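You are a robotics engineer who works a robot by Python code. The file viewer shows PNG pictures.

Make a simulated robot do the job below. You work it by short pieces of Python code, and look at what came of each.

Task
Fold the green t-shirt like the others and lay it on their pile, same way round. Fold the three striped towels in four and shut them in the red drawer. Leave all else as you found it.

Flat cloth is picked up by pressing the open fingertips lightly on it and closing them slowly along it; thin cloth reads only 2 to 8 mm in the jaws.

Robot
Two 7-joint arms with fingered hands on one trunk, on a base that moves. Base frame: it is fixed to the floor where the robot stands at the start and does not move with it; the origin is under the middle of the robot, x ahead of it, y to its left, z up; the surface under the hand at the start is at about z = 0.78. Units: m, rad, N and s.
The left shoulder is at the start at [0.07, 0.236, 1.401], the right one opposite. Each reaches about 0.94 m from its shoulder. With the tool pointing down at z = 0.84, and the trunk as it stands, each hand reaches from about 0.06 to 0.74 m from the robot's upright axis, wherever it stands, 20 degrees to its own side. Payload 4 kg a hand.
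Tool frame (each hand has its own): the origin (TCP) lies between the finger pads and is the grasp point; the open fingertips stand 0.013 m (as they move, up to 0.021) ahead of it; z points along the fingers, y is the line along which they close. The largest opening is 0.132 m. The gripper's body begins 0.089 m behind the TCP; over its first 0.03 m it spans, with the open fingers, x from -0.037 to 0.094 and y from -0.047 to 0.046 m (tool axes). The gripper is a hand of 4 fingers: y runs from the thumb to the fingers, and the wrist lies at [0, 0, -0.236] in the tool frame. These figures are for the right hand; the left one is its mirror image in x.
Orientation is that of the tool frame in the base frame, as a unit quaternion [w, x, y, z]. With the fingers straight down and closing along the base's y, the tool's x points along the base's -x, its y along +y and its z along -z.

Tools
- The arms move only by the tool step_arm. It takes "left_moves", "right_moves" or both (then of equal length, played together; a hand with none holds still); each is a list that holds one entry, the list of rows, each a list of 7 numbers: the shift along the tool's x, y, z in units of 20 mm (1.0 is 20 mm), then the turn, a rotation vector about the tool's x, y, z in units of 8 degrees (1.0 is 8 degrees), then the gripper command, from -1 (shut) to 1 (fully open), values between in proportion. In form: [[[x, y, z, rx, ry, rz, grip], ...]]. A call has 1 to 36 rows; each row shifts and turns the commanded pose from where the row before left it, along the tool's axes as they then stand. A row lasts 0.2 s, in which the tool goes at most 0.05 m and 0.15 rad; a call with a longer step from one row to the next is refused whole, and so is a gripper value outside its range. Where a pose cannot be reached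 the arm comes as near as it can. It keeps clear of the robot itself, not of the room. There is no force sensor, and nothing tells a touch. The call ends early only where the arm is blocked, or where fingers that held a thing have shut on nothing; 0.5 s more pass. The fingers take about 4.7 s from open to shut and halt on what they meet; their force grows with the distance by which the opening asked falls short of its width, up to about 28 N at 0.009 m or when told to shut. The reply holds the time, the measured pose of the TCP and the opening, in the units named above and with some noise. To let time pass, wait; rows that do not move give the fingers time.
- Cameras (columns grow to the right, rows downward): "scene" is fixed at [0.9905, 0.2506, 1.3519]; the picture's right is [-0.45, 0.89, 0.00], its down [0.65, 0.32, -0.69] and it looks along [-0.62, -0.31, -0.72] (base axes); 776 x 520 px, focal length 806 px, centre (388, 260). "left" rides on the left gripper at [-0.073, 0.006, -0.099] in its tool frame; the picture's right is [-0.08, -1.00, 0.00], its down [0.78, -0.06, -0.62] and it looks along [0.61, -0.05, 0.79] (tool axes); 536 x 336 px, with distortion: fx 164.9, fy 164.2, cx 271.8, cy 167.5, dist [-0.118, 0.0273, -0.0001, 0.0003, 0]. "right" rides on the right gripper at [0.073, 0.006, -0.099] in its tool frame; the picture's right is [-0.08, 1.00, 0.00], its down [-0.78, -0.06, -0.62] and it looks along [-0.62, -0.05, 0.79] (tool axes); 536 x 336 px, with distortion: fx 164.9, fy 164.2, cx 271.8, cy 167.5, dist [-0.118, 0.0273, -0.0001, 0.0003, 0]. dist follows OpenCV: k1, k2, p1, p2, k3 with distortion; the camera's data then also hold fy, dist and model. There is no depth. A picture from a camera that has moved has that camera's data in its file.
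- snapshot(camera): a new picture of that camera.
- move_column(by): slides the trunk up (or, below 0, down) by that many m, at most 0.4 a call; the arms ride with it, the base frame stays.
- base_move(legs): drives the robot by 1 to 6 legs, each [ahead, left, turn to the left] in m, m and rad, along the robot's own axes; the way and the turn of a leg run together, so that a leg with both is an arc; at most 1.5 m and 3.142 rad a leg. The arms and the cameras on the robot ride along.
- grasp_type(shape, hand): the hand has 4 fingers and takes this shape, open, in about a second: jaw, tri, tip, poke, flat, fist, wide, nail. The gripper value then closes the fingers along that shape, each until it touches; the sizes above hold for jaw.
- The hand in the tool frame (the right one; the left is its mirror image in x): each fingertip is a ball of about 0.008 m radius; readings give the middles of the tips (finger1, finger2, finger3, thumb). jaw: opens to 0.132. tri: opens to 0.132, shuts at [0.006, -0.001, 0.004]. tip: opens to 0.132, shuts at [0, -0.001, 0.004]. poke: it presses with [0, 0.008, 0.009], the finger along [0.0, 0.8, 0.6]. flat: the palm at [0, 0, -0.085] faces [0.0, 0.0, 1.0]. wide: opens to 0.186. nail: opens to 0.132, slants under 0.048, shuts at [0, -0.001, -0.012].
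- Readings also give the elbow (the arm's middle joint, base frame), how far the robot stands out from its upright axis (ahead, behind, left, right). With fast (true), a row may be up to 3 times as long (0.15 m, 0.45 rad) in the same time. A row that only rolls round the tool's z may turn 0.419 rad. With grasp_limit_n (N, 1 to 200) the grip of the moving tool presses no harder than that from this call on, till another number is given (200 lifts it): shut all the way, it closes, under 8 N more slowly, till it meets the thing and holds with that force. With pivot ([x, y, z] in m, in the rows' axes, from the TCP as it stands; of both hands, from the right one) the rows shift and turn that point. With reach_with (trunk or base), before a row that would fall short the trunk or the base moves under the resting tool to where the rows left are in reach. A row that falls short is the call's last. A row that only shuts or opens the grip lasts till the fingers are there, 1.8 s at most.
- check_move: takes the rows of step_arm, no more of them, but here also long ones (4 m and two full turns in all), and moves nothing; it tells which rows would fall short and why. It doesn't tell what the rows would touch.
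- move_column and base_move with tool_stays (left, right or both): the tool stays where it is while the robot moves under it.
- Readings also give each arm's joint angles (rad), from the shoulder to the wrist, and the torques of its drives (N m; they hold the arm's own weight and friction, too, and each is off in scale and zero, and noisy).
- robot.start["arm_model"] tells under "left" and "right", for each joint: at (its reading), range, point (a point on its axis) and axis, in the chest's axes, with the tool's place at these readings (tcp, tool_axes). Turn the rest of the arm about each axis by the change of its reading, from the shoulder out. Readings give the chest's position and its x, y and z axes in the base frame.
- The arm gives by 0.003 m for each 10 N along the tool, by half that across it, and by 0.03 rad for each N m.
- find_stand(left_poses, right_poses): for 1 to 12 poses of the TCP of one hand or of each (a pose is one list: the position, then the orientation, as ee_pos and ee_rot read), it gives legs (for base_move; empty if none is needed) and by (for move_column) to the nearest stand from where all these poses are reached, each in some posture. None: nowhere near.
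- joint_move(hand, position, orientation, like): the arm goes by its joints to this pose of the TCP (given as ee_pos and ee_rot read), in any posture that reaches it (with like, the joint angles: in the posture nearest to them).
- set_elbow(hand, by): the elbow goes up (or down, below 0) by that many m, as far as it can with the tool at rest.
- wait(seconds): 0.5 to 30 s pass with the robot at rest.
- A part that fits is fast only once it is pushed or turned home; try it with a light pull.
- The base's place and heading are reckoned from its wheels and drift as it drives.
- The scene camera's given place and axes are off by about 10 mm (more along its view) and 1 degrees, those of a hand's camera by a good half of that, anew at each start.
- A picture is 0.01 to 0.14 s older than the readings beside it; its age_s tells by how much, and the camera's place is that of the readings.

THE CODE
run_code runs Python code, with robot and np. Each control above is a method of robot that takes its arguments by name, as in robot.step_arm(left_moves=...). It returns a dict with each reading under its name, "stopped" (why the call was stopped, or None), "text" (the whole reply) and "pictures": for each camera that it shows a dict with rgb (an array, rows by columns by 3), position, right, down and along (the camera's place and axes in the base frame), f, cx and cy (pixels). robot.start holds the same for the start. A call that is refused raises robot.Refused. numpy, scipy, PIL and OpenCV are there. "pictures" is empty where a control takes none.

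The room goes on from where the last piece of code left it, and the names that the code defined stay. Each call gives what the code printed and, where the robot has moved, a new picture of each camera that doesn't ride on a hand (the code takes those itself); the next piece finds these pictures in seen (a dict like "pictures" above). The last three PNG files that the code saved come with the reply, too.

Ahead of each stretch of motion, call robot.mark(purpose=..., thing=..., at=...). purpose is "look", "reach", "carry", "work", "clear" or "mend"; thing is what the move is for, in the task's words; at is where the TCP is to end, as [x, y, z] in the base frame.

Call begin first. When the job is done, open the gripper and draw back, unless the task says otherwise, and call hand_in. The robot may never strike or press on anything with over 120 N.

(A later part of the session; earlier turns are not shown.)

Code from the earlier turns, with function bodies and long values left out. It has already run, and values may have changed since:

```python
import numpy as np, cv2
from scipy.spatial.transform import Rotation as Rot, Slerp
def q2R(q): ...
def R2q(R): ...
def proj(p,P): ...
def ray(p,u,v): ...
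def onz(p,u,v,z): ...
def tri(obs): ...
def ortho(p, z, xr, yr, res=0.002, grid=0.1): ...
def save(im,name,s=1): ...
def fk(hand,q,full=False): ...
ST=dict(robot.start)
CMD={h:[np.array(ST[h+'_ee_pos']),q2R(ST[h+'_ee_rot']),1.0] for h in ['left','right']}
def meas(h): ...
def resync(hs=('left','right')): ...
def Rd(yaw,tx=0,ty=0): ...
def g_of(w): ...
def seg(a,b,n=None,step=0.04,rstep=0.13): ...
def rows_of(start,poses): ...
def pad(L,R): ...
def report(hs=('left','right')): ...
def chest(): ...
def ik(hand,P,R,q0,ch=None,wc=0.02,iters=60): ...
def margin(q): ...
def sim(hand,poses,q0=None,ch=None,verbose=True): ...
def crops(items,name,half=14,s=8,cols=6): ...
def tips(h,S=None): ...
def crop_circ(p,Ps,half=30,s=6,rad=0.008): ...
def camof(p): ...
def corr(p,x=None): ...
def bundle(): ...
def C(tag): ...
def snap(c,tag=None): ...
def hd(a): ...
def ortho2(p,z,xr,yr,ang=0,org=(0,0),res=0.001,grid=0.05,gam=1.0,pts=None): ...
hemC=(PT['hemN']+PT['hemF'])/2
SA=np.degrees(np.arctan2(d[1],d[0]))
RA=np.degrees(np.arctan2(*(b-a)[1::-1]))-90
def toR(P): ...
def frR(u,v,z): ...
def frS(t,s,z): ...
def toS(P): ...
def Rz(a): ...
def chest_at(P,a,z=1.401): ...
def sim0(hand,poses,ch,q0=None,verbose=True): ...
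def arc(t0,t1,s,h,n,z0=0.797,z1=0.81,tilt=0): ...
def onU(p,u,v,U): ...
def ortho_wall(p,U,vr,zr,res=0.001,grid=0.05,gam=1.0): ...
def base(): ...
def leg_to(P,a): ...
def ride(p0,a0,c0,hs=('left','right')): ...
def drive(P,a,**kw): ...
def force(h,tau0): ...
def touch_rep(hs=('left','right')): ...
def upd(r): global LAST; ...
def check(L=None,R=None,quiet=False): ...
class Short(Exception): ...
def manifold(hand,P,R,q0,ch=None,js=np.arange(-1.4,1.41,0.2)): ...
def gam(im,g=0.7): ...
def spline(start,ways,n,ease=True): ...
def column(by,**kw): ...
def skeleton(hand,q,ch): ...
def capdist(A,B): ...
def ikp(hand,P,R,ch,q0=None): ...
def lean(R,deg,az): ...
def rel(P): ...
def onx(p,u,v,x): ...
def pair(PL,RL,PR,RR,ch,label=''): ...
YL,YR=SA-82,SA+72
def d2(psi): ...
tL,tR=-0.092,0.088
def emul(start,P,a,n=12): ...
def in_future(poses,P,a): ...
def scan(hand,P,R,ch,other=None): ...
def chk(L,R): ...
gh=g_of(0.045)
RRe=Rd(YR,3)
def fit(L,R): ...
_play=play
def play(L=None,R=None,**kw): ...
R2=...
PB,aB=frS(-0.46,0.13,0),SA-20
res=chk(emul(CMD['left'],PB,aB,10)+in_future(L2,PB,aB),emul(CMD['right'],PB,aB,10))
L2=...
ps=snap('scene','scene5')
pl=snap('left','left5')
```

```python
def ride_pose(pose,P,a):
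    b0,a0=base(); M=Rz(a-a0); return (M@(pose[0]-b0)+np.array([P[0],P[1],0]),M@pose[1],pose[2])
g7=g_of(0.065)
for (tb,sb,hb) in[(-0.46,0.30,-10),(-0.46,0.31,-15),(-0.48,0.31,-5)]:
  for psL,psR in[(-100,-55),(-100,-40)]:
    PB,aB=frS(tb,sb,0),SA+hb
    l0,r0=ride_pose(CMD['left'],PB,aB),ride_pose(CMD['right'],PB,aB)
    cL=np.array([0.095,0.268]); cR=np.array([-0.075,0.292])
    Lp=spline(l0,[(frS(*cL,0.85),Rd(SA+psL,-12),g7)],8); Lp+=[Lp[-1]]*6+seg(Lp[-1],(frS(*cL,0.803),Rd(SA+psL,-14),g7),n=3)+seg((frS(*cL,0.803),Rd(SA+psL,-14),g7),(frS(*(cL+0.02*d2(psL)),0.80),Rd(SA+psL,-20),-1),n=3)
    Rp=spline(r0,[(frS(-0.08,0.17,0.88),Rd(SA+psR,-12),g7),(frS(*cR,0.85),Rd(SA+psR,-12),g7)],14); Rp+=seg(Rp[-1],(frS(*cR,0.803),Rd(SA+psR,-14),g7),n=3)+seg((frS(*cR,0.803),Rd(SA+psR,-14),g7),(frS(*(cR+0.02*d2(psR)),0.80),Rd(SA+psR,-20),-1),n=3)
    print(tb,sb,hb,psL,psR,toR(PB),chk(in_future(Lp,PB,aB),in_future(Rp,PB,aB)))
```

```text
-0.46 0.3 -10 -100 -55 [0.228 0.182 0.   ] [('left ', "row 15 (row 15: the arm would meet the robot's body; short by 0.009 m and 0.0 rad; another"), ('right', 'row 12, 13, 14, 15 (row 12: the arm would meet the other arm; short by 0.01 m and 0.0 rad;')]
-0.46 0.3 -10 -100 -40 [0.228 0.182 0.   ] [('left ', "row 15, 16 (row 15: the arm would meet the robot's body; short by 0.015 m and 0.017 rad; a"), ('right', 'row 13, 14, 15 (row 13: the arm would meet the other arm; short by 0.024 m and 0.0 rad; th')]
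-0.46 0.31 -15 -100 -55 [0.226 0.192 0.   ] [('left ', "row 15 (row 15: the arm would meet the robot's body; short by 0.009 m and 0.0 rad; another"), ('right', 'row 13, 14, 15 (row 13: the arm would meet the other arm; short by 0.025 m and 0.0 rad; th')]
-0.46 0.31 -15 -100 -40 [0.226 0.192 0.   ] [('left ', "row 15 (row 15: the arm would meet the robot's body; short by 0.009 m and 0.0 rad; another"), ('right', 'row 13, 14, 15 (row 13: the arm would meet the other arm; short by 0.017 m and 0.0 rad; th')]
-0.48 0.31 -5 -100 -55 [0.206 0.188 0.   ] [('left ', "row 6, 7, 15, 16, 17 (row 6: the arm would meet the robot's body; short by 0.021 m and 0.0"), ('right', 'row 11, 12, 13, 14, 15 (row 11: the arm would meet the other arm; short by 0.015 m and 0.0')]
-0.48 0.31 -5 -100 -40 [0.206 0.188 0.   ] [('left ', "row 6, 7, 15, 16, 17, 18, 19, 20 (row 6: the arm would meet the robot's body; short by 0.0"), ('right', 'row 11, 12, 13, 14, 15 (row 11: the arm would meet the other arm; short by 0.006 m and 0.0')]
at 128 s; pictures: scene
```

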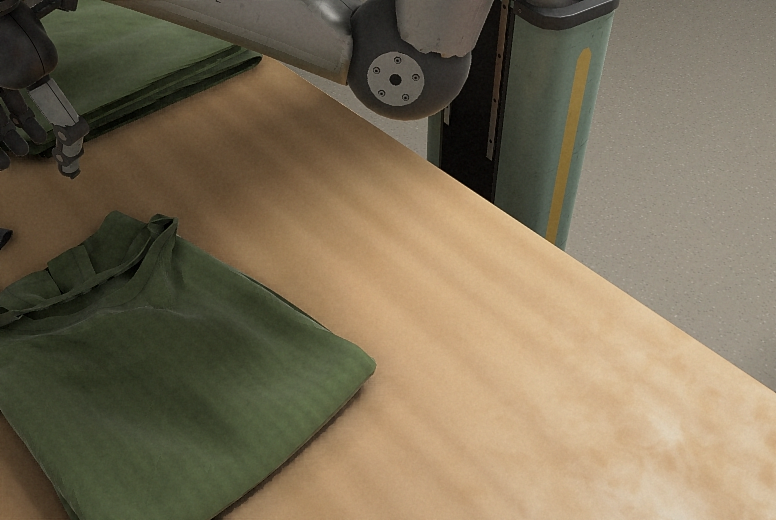

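```python
def trial(tb,sb,hb,psL,psR,tl,cL,cR):
    PB,aB=frS(tb,sb,0),SA+hb
    l0,r0=ride_pose(CMD['left'],PB,aB),ride_pose(CMD['right'],PB,aB)
    cL=np.array(cL);cR=np.array(cR)
    Lp=spline(l0,[(frS(*cL,0.85),Rd(SA+psL,-tl),g7)],7); Lp+=[Lp[-1]]*3+seg(Lp[-1],(frS(*cL,0.803),Rd(SA+psL,-tl),g7),n=2)+seg((frS(*cL,0.803),Rd(SA+psL,-tl),g7),(frS(*(cL+0.025*d2(psL)),0.80),Rd(SA+psL,-tl-4),-1),n=2)
    Rp=spline(r0,[(frS(-0.08,0.17,0.88),Rd(SA+psR,-12),g7),(frS(*cR,0.85),Rd(SA+psR,-14),g7)],10); Rp+=seg(Rp[-1],(frS(*cR,0.803),Rd(SA+psR,-14),g7),n=2)+seg((frS(*cR,0.803),Rd(SA+psR,-14),g7),(frS(*(cR+0.025*d2(psR)),0.80),Rd(SA+psR,-20),-1),n=2)
    return chk(in_future(Lp,PB,aB),in_future(Rp,PB,aB))
for (tb,sb,hb) in[(-0.44,0.31,-15),(-0.42,0.30,-22)]:
  for psL,psR,tl,cR in[(-90,0,12,(-0.078,0.275)),(-90,-20,12,(-0.08,0.285)),(-70,-20,12,(-0.08,0.285)),(-90,-45,12,(-0.085,0.29))]:
    print(tb,sb,hb,psL,psR,toR(frS(tb,sb,0)),trial(tb,sb,hb,psL,psR,tl,(0.098,0.268),cR))
```

```text
-0.44 0.31 -15 -90 0 [0.245 0.196 0.   ] [('left ', "row 12, 13, 14 (row 12: the arm would meet the robot's body; short by 0.023 m and 0.0 rad;")]
-0.44 0.31 -15 -90 -20 [0.245 0.196 0.   ] [('left ', 'row 11, 12, 13, 14 (row 11: the arm would meet the other arm; short by 0.01 m and 0.0 rad;'), ('right', 'row 10, 11 (row 10: the arm would meet the other arm; short by 0.007 m and 0.0 rad; the la')]
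-0.44 0.31 -15 -70 -20 [0.245 0.196 0.   ] [('left ', "row 12 (row 12: the arm would meet the robot's body; short by 0.013 m and 0.0 rad; another"), ('right', 'row 10, 11, 12 (row 10: the arm would meet the other arm; short by 0.007 m and 0.0 rad; th')]
-0.44 0.31 -15 -90 -45 [0.245 0.196 0.   ] [('left ', 'row 11, 12 (row 11: the arm would meet the other arm; short by 0.012 m and 0.0 rad; anothe'), ('right', 'row 9, 10, 11 (row 9: the arm would meet the other arm; short by 0.005 m and 0.0 rad; the ')]
-0.42 0.3 -22 -90 0 [0.267 0.19  0.   ] [('left ', 'row 14 (row 14: the arm would meet the other arm; short by 0.013 m and 0.035 rad; another ')]
-0.42 0.3 -22 -90 -20 [0.267 0.19  0.   ] [('left ', 'row 12, 13, 14 (row 12: the arm would meet the other arm; short by 0.01 m and 0.0 rad; ano')]
-0.42 0.3 -22 -70 -20 [0.267 0.19  0.   ] [('left ', "row 13, 14 (row 13: the arm would meet the robot's body; short by 0.013 m and 0.035 rad; a"), ('right', 'row 10, 11 (row 10: the arm would meet the other arm; short by 0.006 m and 0.0 rad; the la')]
-0.42 0.3 -22 -90 -45 [0.267 0.19  0.   ] [('left ', 'row 12, 13 (row 12: the arm would meet the other arm; short by 0.018 m and 0.0 rad; anothe'), ('right', 'row 10, 11, 12, 13 (row 10: the arm would meet the other arm; short by 0.029 m and 0.0 rad')]
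at 128 s; pictures: scene
```

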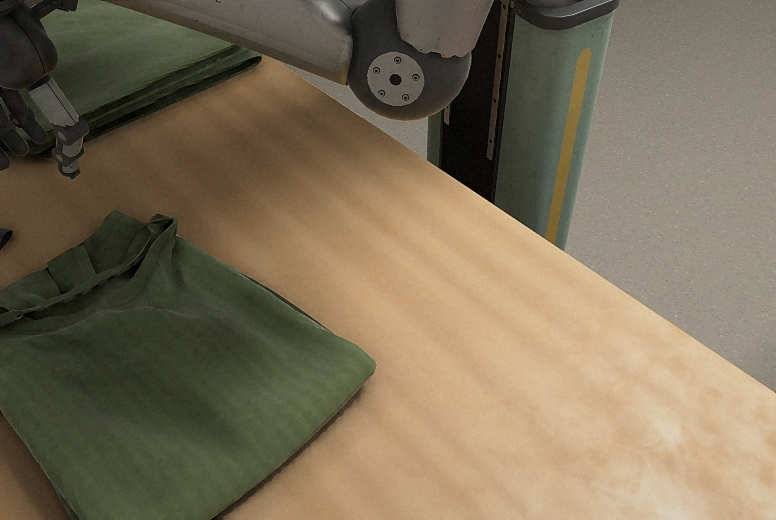

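```python
robot.mark(purpose='reach',thing='folded green t-shirt, corners of the folded end',at=[float(v) for v in frS(0.10,0.268,0.80)])
drive(frS(-0.42,0.297,0),SA-22); resync()
cL=np.array([0.10,0.27]); cR=np.array([-0.078,0.268])
Lp=spline(CMD['left'],[(frS(*cL,0.86),Rd(SA-92,-8),g7)],9)
Rp=spline(CMD['right'],[(frS(-0.09,0.16,0.885),Rd(SA,-14),g7),(frS(cR[0]-0.005,cR[1]-0.015,0.86),Rd(SA,-14),g7)],12)
play(Lp,Rp)
pl=snap('left');pr=snap('right')
save(gam(np.hstack([pl['rgb'],pr['rgb']])),'a.png',1.6)
save(np.hstack([ortho2(pl,0.795,(-0.2,0.25),(0.0,0.42),SA,hemC,res=0.0006,gam=0.7),ortho2(pr,0.795,(-0.2,0.25),(0.0,0.42),SA,hemC,res=0.0006,gam=0.7)]),'b.png')
```

```text
base [0.266 0.185 0.   ] -31.46 wanted [0.267 0.187 0.   ] -31.43
left [ 0.6694 -0.1737  0.8898] err mm [ 2.  -1.4 -0.2] rot err deg [-0.2 -0.1  0.1] w 0.0443 q [ 0.25 -0.04 -0.78  1.74  0.38 -1.98 -0.66]
right [ 0.6935 -0.3472  0.8996] err mm [ 1.9 -1.1  0.2] rot err deg [-0.1 -0.1  0.1] w 0.0445 q [ 0.21  0.02 -0.22  1.79  0.34 -1.83 -0.26]
left [ 0.8257 -0.0318  0.8598] err mm [ 0.6  0.6 -0.2] rot err deg [ 0.2 -0.   0. ] w 0.064 q [ 0.09 -0.06 -0.09  1.81  0.26 -1.86 -1.37]
right [ 0.6421 -0.0194  0.8594] err mm [ 0.3 -0.3 -0.6] rot err deg [ 0.  -0.  -0.1] w 0.0644 q [ 0.17  0.14 -1.18  1.95  0.22 -1.71  0.6 ]
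at 134 s; pictures: scene, a.png, b.png
```

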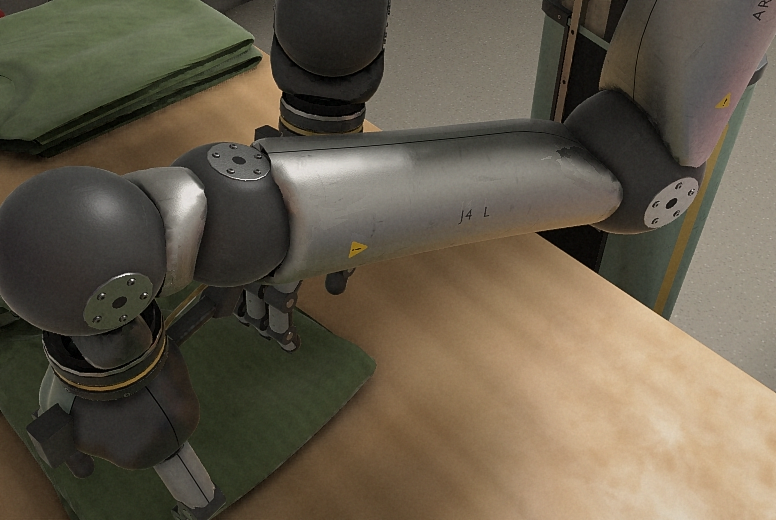

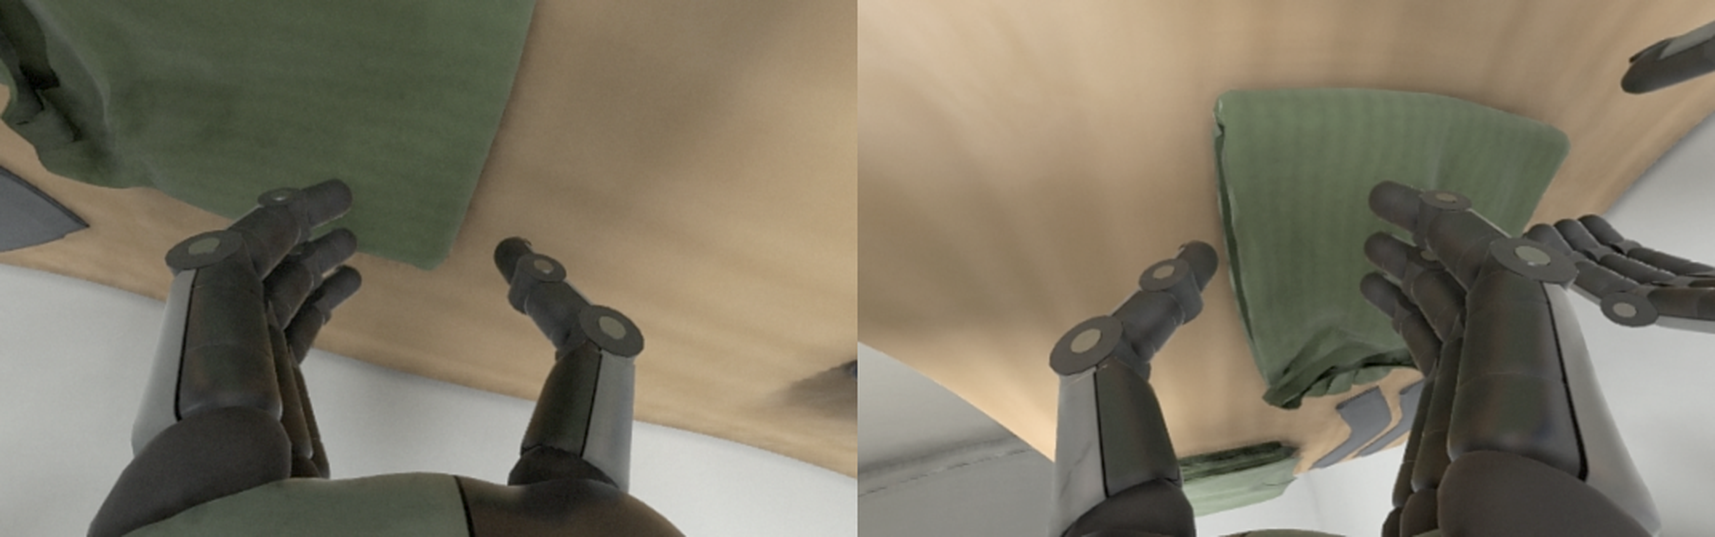

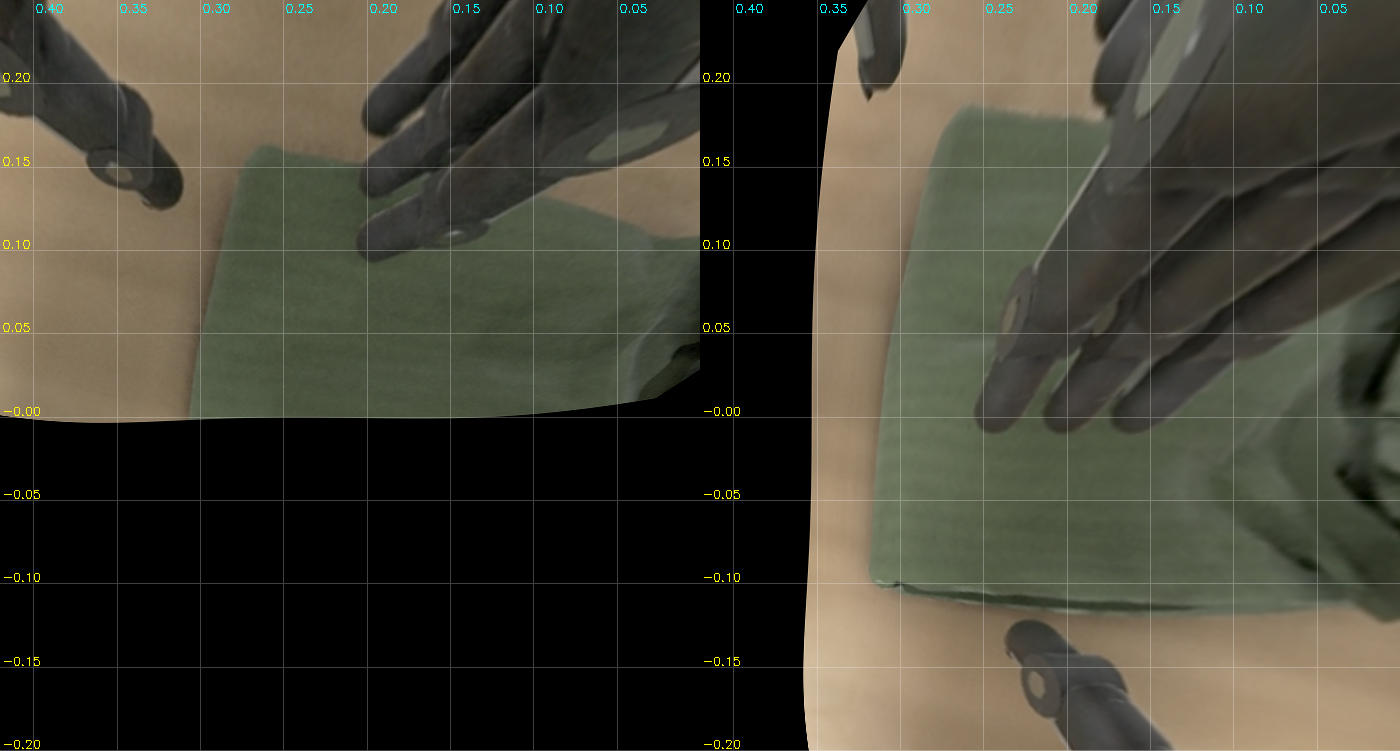

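```python
g6=g_of(0.06); psL,psR=-97,-2
cL=np.array([0.108,0.254]); cR=np.array([-0.081,0.277])
T0={h:np.array(ST[h+'_joint torques']) for h in['left','right']}
Lp=spline(CMD['left'],[(frS(*cL,0.825),Rd(SA+psL,-13),g6),(frS(*cL,0.7995),Rd(SA+psL,-13),g6)],6)
Rp=spline(CMD['right'],[(frS(*cR,0.825),Rd(SA+psR,-14),g6),(frS(*cR,0.800),Rd(SA+psR,-14),g6)],6)
L2=seg(Lp[-1],(frS(*(cL+0.018*d2(psL)),0.8),Rd(SA+psL,-18),-1),n=12)
R2=seg(Rp[-1],(frS(*(cR+0.018*d2(psR)),0.8),Rd(SA+psR,-22),-1),n=12)
res=chk(Lp+L2,Rp+R2); print(res)
if not res:
    play(Lp,Rp); touch_rep()
    im1=gam(np.hstack([snap('left')['rgb'][50:240,120:420],snap('right')['rgb'][50:240,120:420]]))
    robot.mark(purpose='work',thing='folded green t-shirt, pinch the folded end',at=[float(v) for v in frS(*cL,0.80)])
    play(L2[:7],R2[:7]); touch_rep()
    im2=gam(np.hstack([snap('left')['rgb'][50:240,120:420],snap('right')['rgb'][50:240,120:420]]))
    save(np.vstack([im1,im2]),'a.png',2.6)
```

```text
[]
left [ 0.8305 -0.0493  0.804 ] err mm [0.1 0.2 4.5] rot err deg [ 0.4 -0.5  0.1] w 0.0603 q [ 0.12 -0.15 -0.02  1.61  0.53 -1.68 -1.8 ]
right [0.6461 0.0033 0.8042] err mm [-1.6 -0.9  4.2] rot err deg [0.2 0.7 0.2] w 0.0601 q [ 0.16  0.1  -1.22  1.76  0.23 -1.58  0.65]
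left z 0.804 dz 4.5 F [-1.4  6.5 15. ] w 0.0603 tips [[38.0, 5.7], [39.2, 5.1], [38.3, 5.8], [-40.2, 3.4]] tipz [0.7985 0.7995 0.7988 0.784 ]
right z 0.8042 dz 4.2 F [-4.2 -4.4 12.6] w 0.0601 tips [[38.0, 4.6], [38.9, 4.3], [39.7, 4.8], [-37.7, 3.4]] tipz [0.8005 0.801  0.8006 0.7842]
left [ 0.8273 -0.06    0.8014] err mm [-0.1 -0.5  1.6] rot err deg [-0.1  0.1 -0.2] w 0.0216 q [ 0.26 -0.14 -0.13  1.44  1.4  -1.73 -2.54]
right [0.6578 0.0009 0.8006] err mm [-0.2 -1.2  0.6] rot err deg [-0.1  0.  -0.1] w 0.0203 q [ 0.23  0.14 -1.34  1.76  0.27 -1.5   0.74]
left z 0.8014 dz 1.6 F [-8.8  8.7 11.7] w 0.0216 tips [[17.6, 4.0], [19.5, 4.3], [17.3, 3.8], [-7.9, -2.2]] tipz [0.7945 0.7947 0.7945 0.7933]
right z 0.8006 dz 0.6 F [-0.6 -0.8  1.4] w 0.0203 tips [[19.2, 5.1], [18.1, 5.7], [17.6, 4.7], [-12.8, 1.1]] tipz [0.7939 0.793  0.7938 0.7875]
at 140 s; pictures: scene, a.png
```

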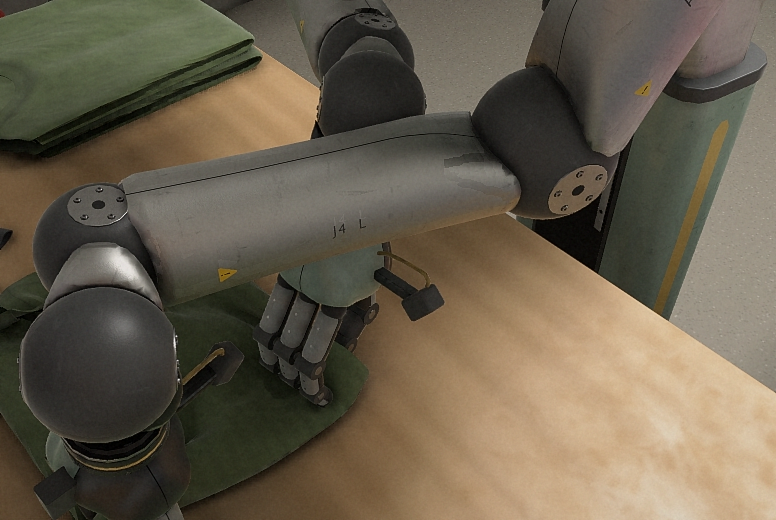

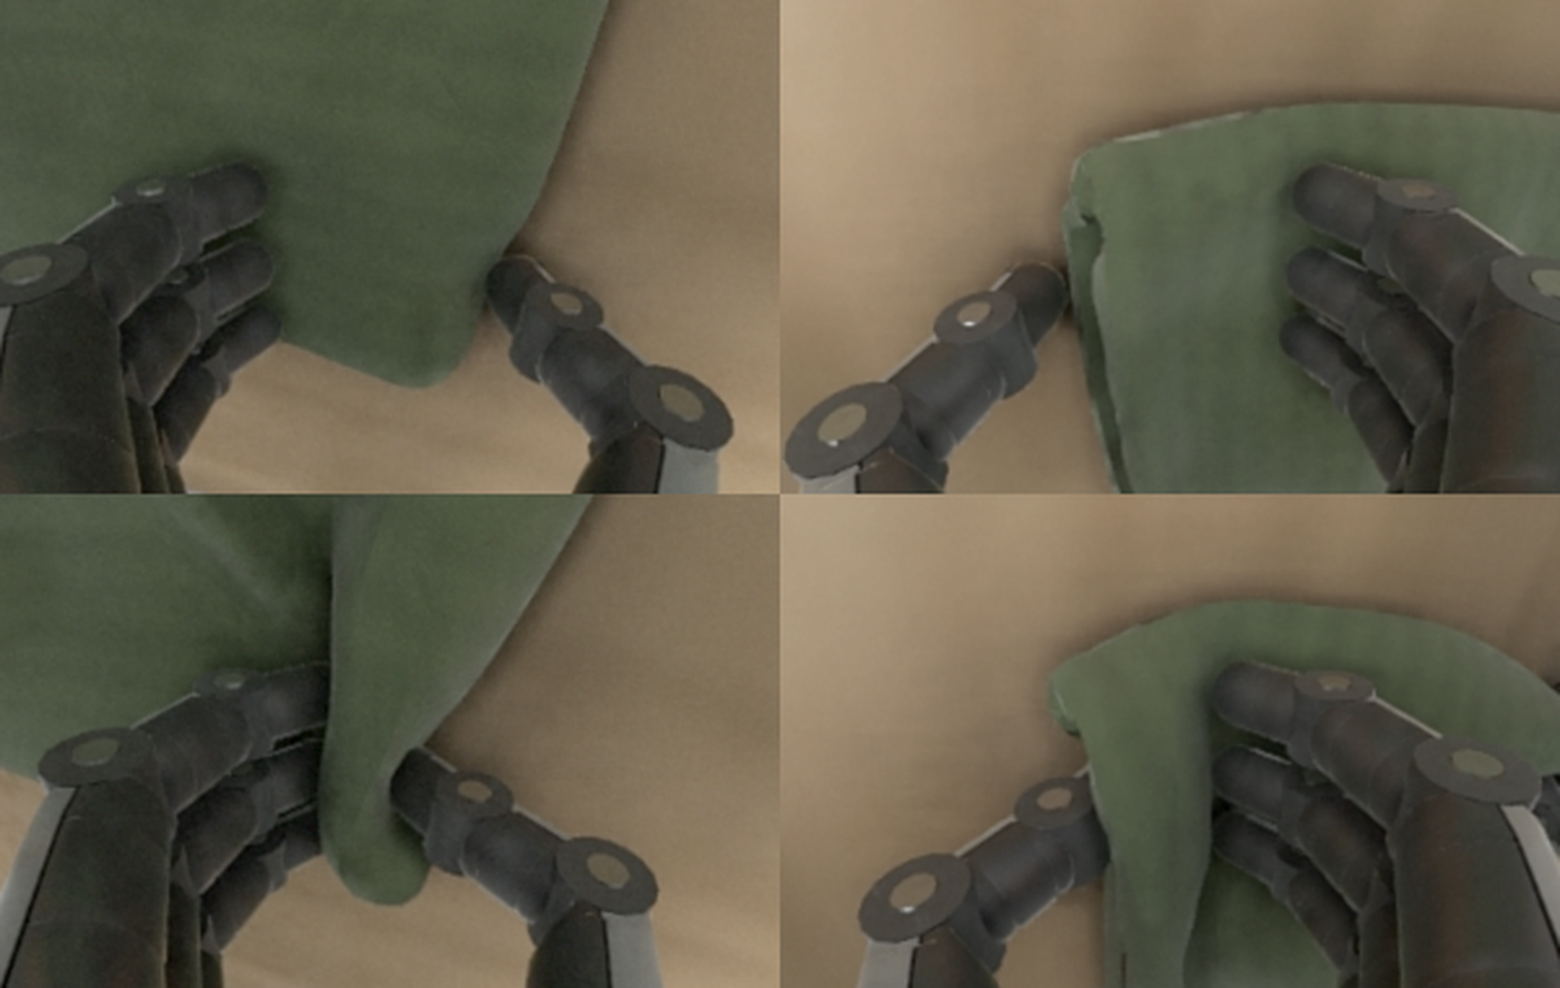

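```python
play(L2[7:],R2[7:]); touch_rep()
robot.mark(purpose='carry',thing='folded green t-shirt to its pile',at=[float(v) for v in frR(0.39,-0.25,0.86)])
pL0,RL0=CMD['left'][0].copy(),CMD['left'][1].copy(); pR0,RR0=CMD['right'][0].copy(),CMD['right'][1].copy()
c0=(pL0+pR0)/2; dv=(pL0-pR0); th0=np.degrees(np.arctan2(dv[1],dv[0])); sp0=np.linalg.norm(dv); print(toS(c0),th0-SA,sp0)
def pairpose(c,dth,ln,sp=None,g=-1,tl=None,tr=None):
    sp=sp0 if sp is None else sp; e=hd(th0+dth)
    RL_=Rd(SA+psL+dth,-18 if tl is None else tl); RR_=Rd(SA+psR+dth,-22 if tr is None else tr)
    return (np.array(c)+e*sp/2,lean(RL_,ln,th0+dth-90),g),(np.array(c)-e*sp/2,lean(RR_,ln,th0+dth-90),g)
w1=pairpose(frS(0.025,0.235,0.88),12,0,sp0+0.008,tl=-12,tr=-14)
try: play(spline(CMD['left'],[w1[0]],6),spline(CMD['right'],[w1[1]],6))
except Short: pass
touch_rep()
save(gam(np.hstack([snap('left')['rgb'],snap('right')['rgb']])),'a.png',1.6)
```

```text
left [ 0.8264 -0.0634  0.8012] err mm [1.1 3.3 1.2] rot err deg [ 0.6 -0.3 -0.1] w 0.0155 q [ 0.26 -0.16 -0.09  1.44  1.38 -1.72 -2.56]
right [ 6.645e-01 -6.000e-04  8.009e-01] err mm [-0.9 -1.2  0.9] rot err deg [ 0.1  0.  -0.2] w 0.014 q [ 0.28  0.16 -1.4   1.76  0.3  -1.46  0.78]
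left z 0.8012 dz 1.2 F [-8.4  8.7 13.9] w 0.0155 tips [[14.4, 4.1], [16.3, 4.5], [13.7, 4.3], [-10.6, 1.5]] tipz [0.7935 0.7938 0.7932 0.7886]
right z 0.8009 dz 0.9 F [-2.  -0.2  3.1] w 0.014 tips [[11.9, 2.8], [15.7, 5.3], [11.5, 2.6], [-6.1, -0.8]] tipz [0.7948 0.7939 0.7947 0.7914]
[0.021 0.256 0.8  ] -13.40632102587689 0.17354640345458977
left [ 0.8348 -0.0687  0.8798] err mm [ 0.2  3.  -0.2] rot err deg [ 1.1 -0.3 -0.3] w 0.0147 q [ 0.29  0.13 -0.47  1.69  1.14 -1.96 -1.74]
right [ 0.6567 -0.0389  0.8802] err mm [ 0.4 -1.4  0.2] rot err deg [-0.   0.  -0.2] w 0.0101 q [ 0.09  0.1  -1.    1.99  0.11 -1.74  0.35]
left z 0.8798 dz -0.2 F [-9.8  3.8  2.6] w 0.0147 tips [[12.9, 4.3], [16.3, 4.5], [13.2, 4.5], [-10.6, 1.5]] tipz [0.8699 0.8705 0.87   0.8683]
right z 0.8802 dz 0.2 F [ 1.7 -2.4  0.4] w 0.0101 tips [[12.1, 3.4], [14.6, 4.7], [10.0, 3.4], [-5.6, 0.3]] tipz [0.8718 0.8712 0.8713 0.8706]
at 145 s; pictures: scene, a.png
```

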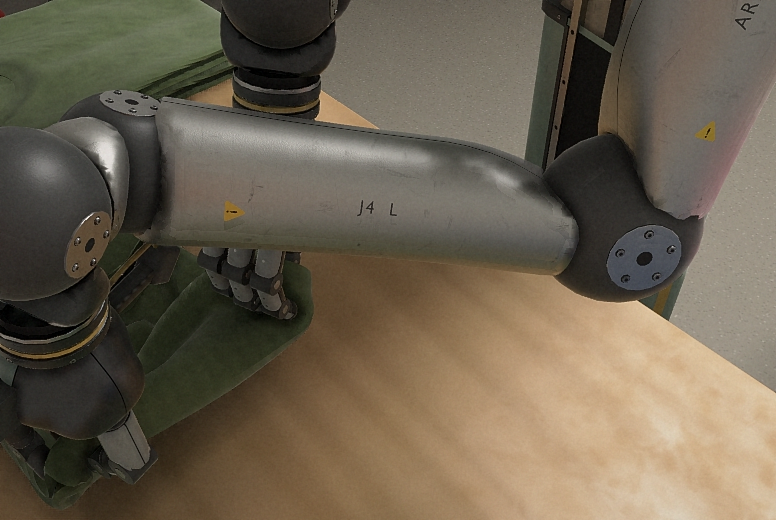

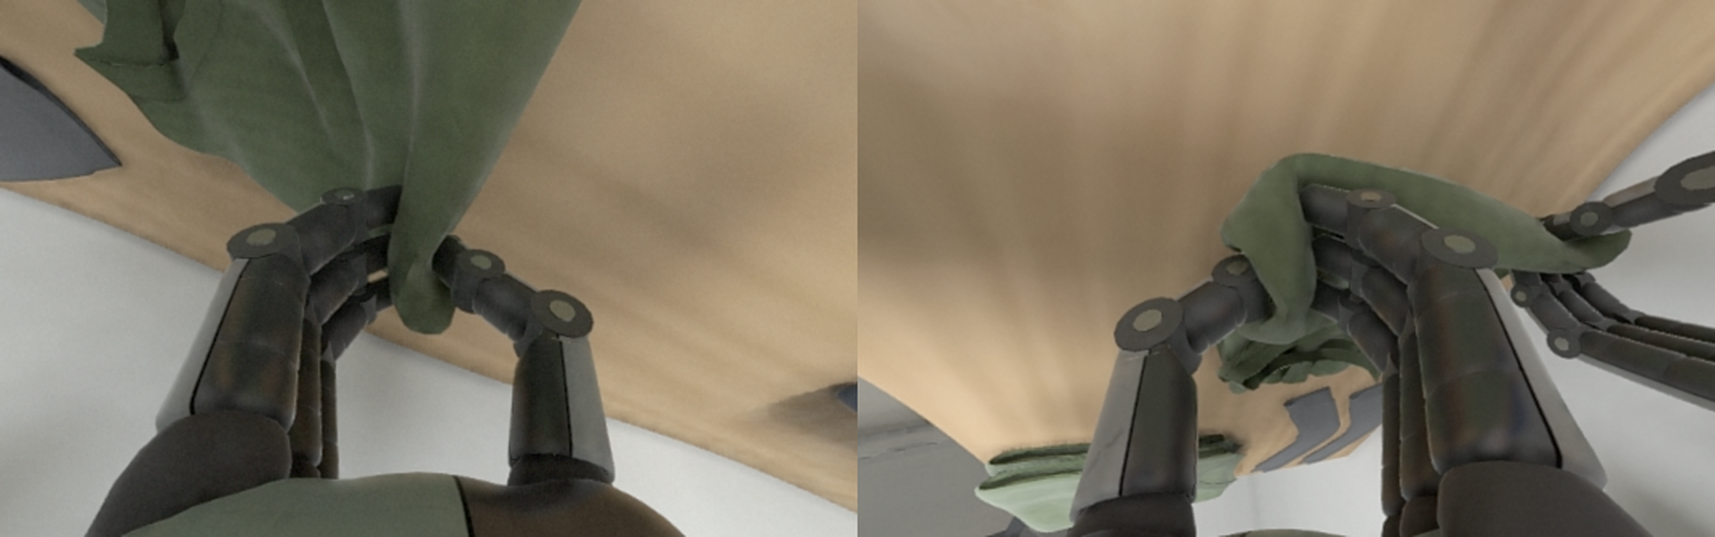

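```python
column(0.10); 
def pairpose(c,dth,ln,sp=None,g=-1,tl=-12,tr=-10,az=None):
    sp=sp0 if sp is None else sp; e=hd(th0+dth); az=base()[1] if az is None else az
    RL_=Rd(SA+psL+dth,tl); RR_=Rd(SA+psR+dth,tr)
    return (np.array(c)+e*sp/2,lean(RL_,ln,az),g),(np.array(c)-e*sp/2,lean(RR_,ln,az),g)
SPc=sp0+0.012
dfin=(base()[1]+90)-th0; print(dfin)
cH=base()[0]+0.55*hd(base()[1])+[0,0,1.19]; print(toS(cH),toR(cH))
W=[pairpose(frS(0.04,0.17,1.07),35,20,SPc),pairpose(frS(0.065,0.12,1.15),60,32,SPc,tr=-5),pairpose(cH,dfin,38,SPc,tr=0)]
Lp=spline(CMD['left'],[w[0] for w in W],18); Rp=spline(CMD['right'],[w[1] for w in W],18)
res=chk(Lp,Rp); print(res)
if not res:
    play(Lp,Rp)
    save(gam(np.hstack([snap('left')['rgb'],snap('right')['rgb']])),'a.png',1.6)
```

```text
chest [0.3175, 0.0759, 1.4501]
81.32481029878156
[0.087 0.088 1.19 ] [0.806 0.083 1.19 ]
[]
left [ 0.8307 -0.134   1.1869] err mm [-0.7 -3.6 -3.1] rot err deg [ 1.1 -0.4 -0.1] w 0.014 q [ 1.    0.61 -1.55  2.26  0.91 -1.75  0.74]
right [ 0.7341 -0.2893  1.1899] err mm [-0.3 -0.7 -0.1] rot err deg [ 0.  -0.2 -0.2] w 0.0085 q [ 0.31  0.13 -0.47  2.24 -0.17 -1.87 -1.11]
at 152 s; pictures: scene, a.png
```

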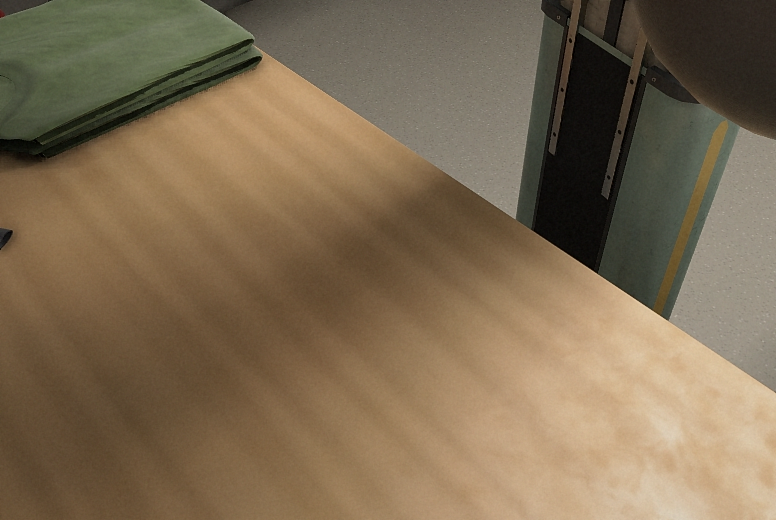

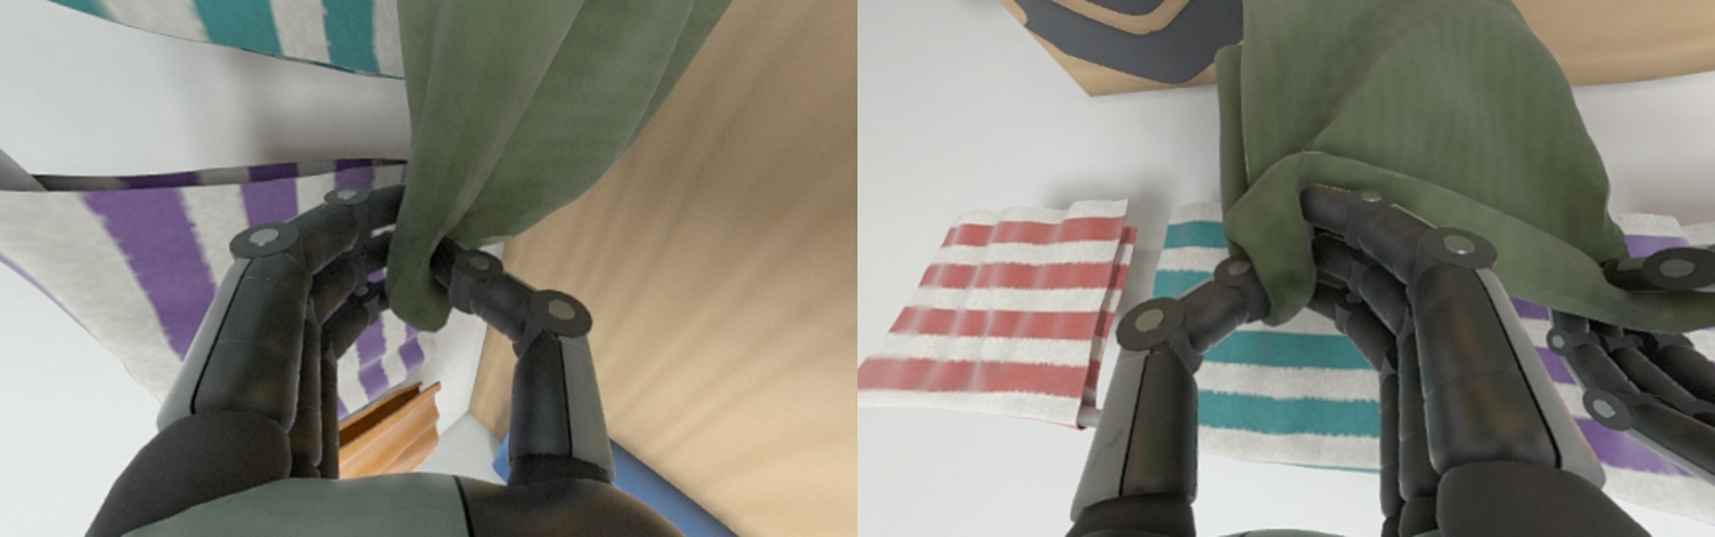

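```python
snap('left','left6'); snap('right','right6')
drive(frR(0.15,-0.338,0),RA); resync()
pl=snap('left','left7'); pr=snap('right','right7'); ps=snap('scene','scene7')
print(toR(meas('left')[0]),toR(meas('right')[0]))
save(gam(np.hstack([pl['rgb'],pr['rgb']])),'a.png',1.6)
save(gam(ps['rgb'][0:260,0:390],0.6),'b.png',3)
```

```text
base [ 0.158 -0.337  0.   ] -20.91 wanted [ 0.15  -0.338  0.   ] -20.87
left [ 0.5709 -0.482   1.1872] err mm [-3.9 -0.9 -2.8] rot err deg [ 1.3 -0.1 -0.3] w 0.014 q [ 1.    0.61 -1.55  2.26  0.91 -1.75  0.74]
right [ 0.5048 -0.6519  1.1898] err mm [-3.8  2.5 -0.2] rot err deg [ 0.2 -0.1 -0.3] w 0.0082 q [ 0.31  0.13 -0.47  2.23 -0.17 -1.87 -1.12]
[ 0.705 -0.247  1.187] [ 0.704 -0.429  1.19 ]
at 158 s; pictures: scene, a.png, b.png
```

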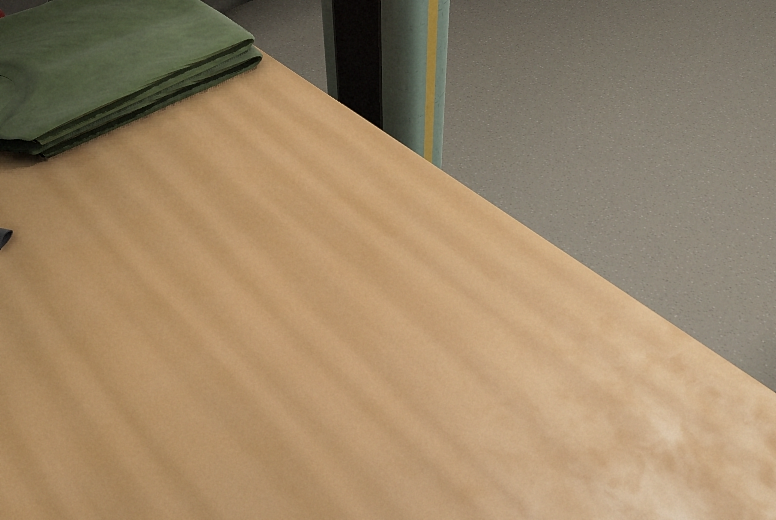

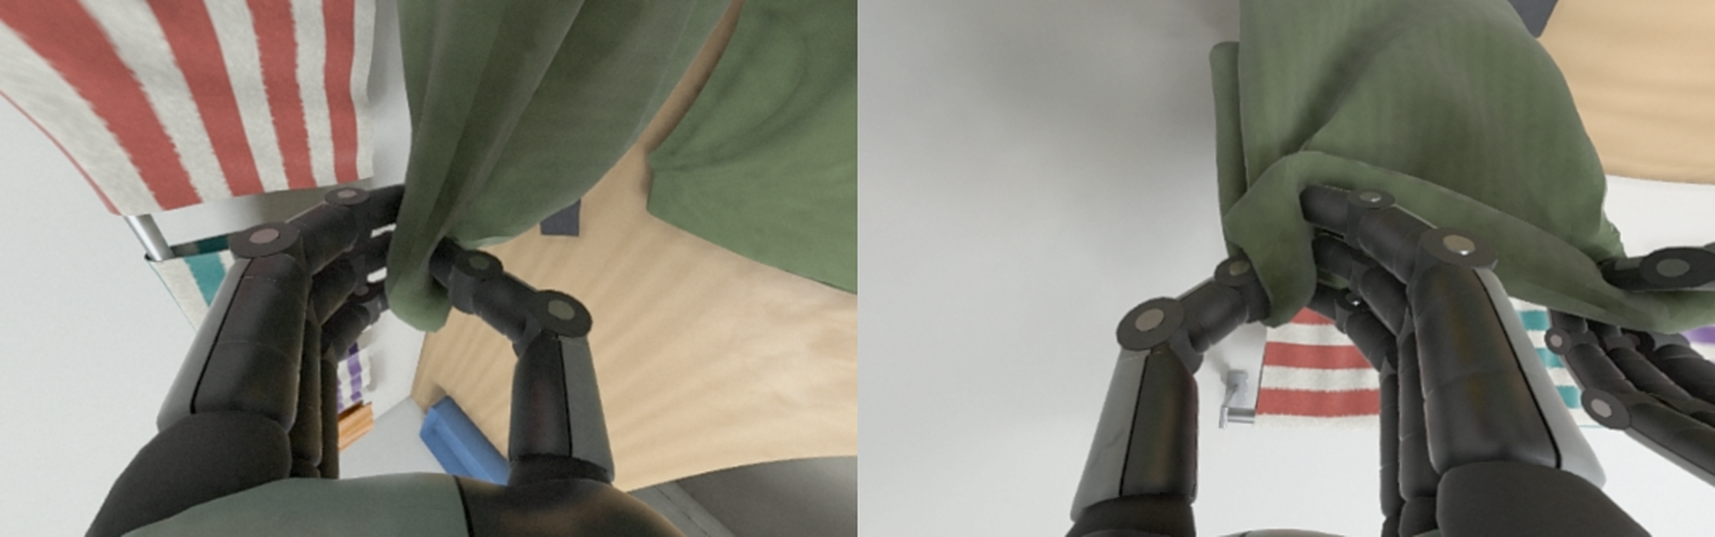

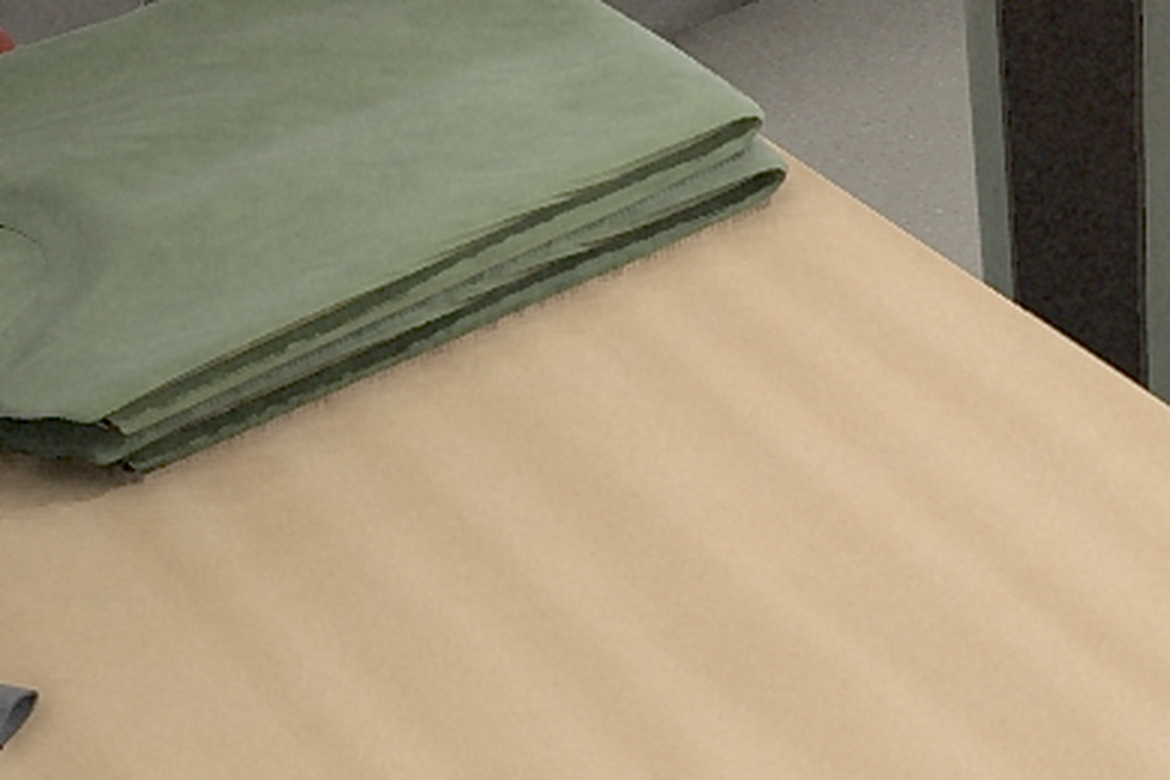

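```python
print(toR(onz(pl,405,131,0.818)),toR(onz(pl,404,97,0.815)),toR(onz(pl,535,183,0.80)),toR(np.array([0.541,-0.427,0.818])),toR(np.array([0.558,-0.497,0.812])))
dfin=(RA+90)-th0
W=[pairpose(frR(0.695,-0.338,1.155),dfin,36,SPc,tr=0),pairpose(frR(0.655,-0.338,1.115),dfin,32,SPc,tr=0),pairpose(frR(0.575,-0.338,1.05),dfin,26,SPc,tr=-2)]
W2=[pairpose(frR(0.47,-0.338,0.96),dfin,16,SPc,tr=-6),pairpose(frR(0.40,-0.338,0.88),dfin,6,SPc,tr=-12),pairpose(frR(0.39,-0.338,0.85),dfin,3,SPc,tr=-14)]
Lp=spline(CMD['left'],[w[0] for w in W],9); Rp=spline(CMD['right'],[w[1] for w in W],9)
L2=spline(Lp[-1],[w[0] for w in W2],12); R2=spline(Rp[-1],[w[1] for w in W2],12)
res=chk(Lp+L2,Rp+R2); print(res)
if not res:
    play(Lp,Rp)
    save(gam(np.hstack([snap('left')['rgb'],snap('right')['rgb']])),'a.png',1.6)
    save(gam(snap('scene')['rgb'][0:260,0:390],0.6),'b.png',3)
```

```text
[ 0.669 -0.216  0.818] [ 0.708 -0.277  0.815] [ 0.472 -0.216  0.8  ] [ 0.658 -0.206  0.818] [ 0.698 -0.266  0.812]
[]
left [ 0.4492 -0.4357  1.0502] err mm [-0.7 -1.7  0.2] rot err deg [-0.2 -0.1 -0.2] w 0.0139 q [ 0.99  0.64 -1.98  2.34  0.76 -1.68  1.24]
right [ 0.3841 -0.6062  1.0508] err mm [0.3 1.2 0.8] rot err deg [ 0.1 -0.2  0.1] w 0.0082 q [-0.08  0.29 -0.55  2.34 -0.16 -1.73 -1.  ]
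at 161 s; pictures: scene, a.png, b.png
```

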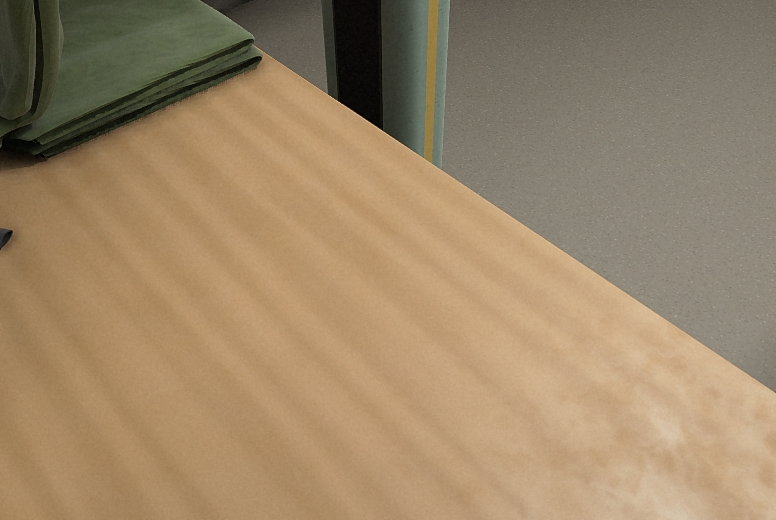

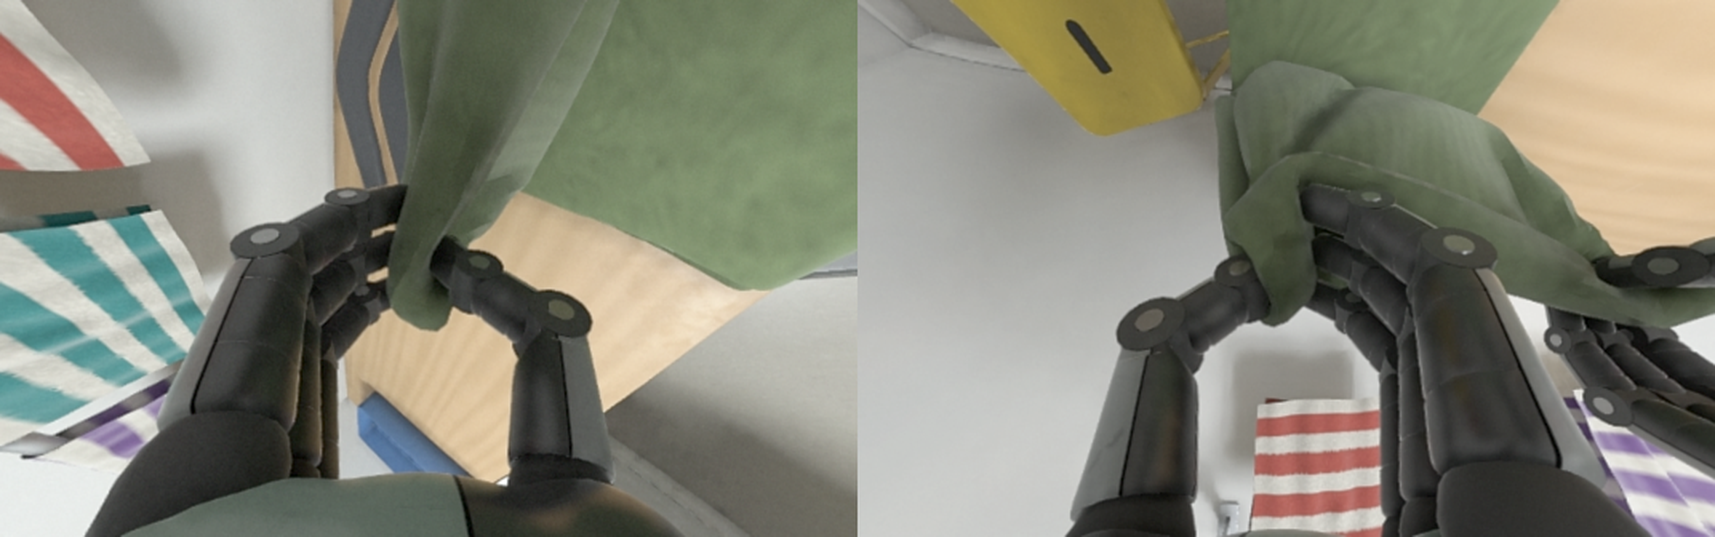

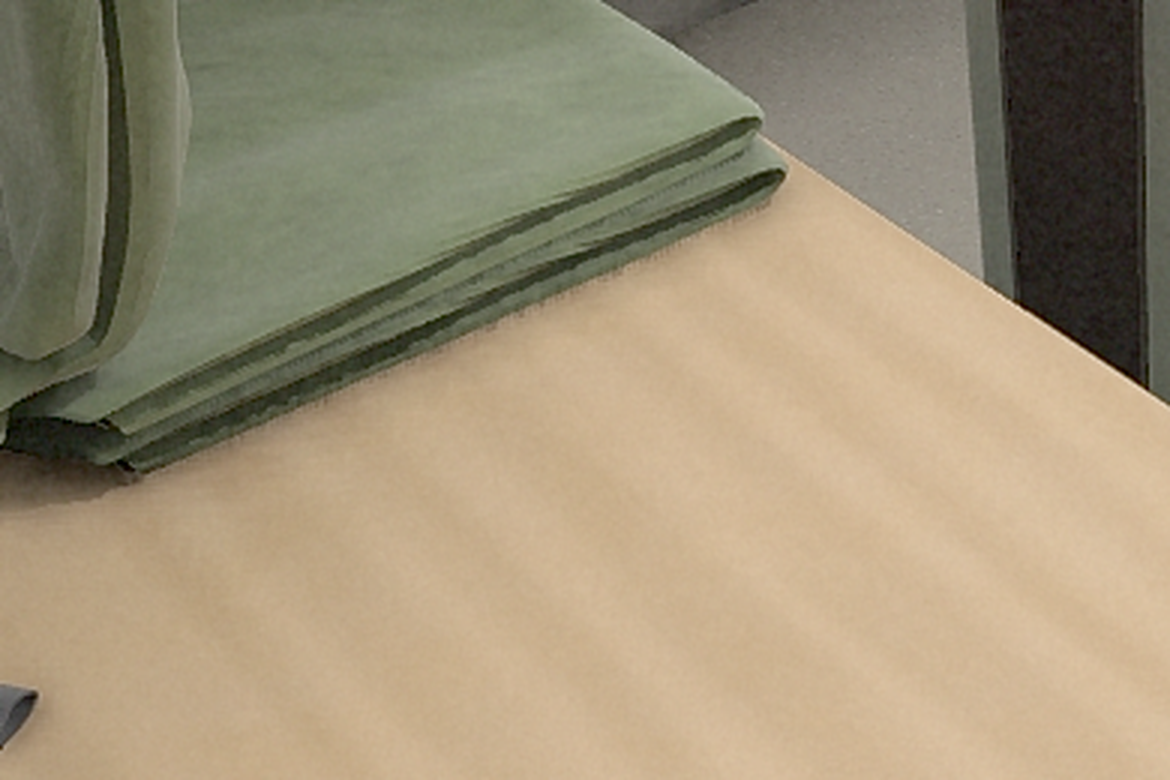

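```python
W2=[pairpose(frR(0.47,-0.342,0.96),dfin,16,SPc,tr=-6),pairpose(frR(0.405,-0.343,0.885),dfin,6,SPc,tr=-12),pairpose(frR(0.392,-0.343,0.855),dfin,3,SPc,tr=-14)]
L2=spline(CMD['left'],[w[0] for w in W2],12); R2=spline(CMD['right'],[w[1] for w in W2],12)
play(L2,R2)
save(gam(np.hstack([snap('left')['rgb'],snap('right')['rgb']])),'a.png',1.6)
save(gam(snap('scene')['rgb'][0:260,0:390],0.6),'b.png',3)
```

```text
right hand would fall short: row 11, 12 (row 11: the arm would meet the robot's body; short by 0.009 m and 0.017 rad; another posture of the arm reaches the last pose; with reach_with the robot looks for a place from which the rows are in reach)
Traceback (most recent call last):
  File "code70", line 4, in <module>
    play(L2,R2)
    ~~~~^^^^^^^
  File "code59", line 15, in play
    L,R=fit(L,R); return _play(L,R,**kw)
                         ~~~~~^^^^^^^^^^
  File "code20", line 20, in play
    if chk and not check(L and L[i:i+36],R and R[i:i+36],True): raise Short('check failed')
                                                                ^^^^^^^^^^^^^^^^^^^^^^^^^^^
Short: check failed
at 161 s; pictures: scene
```

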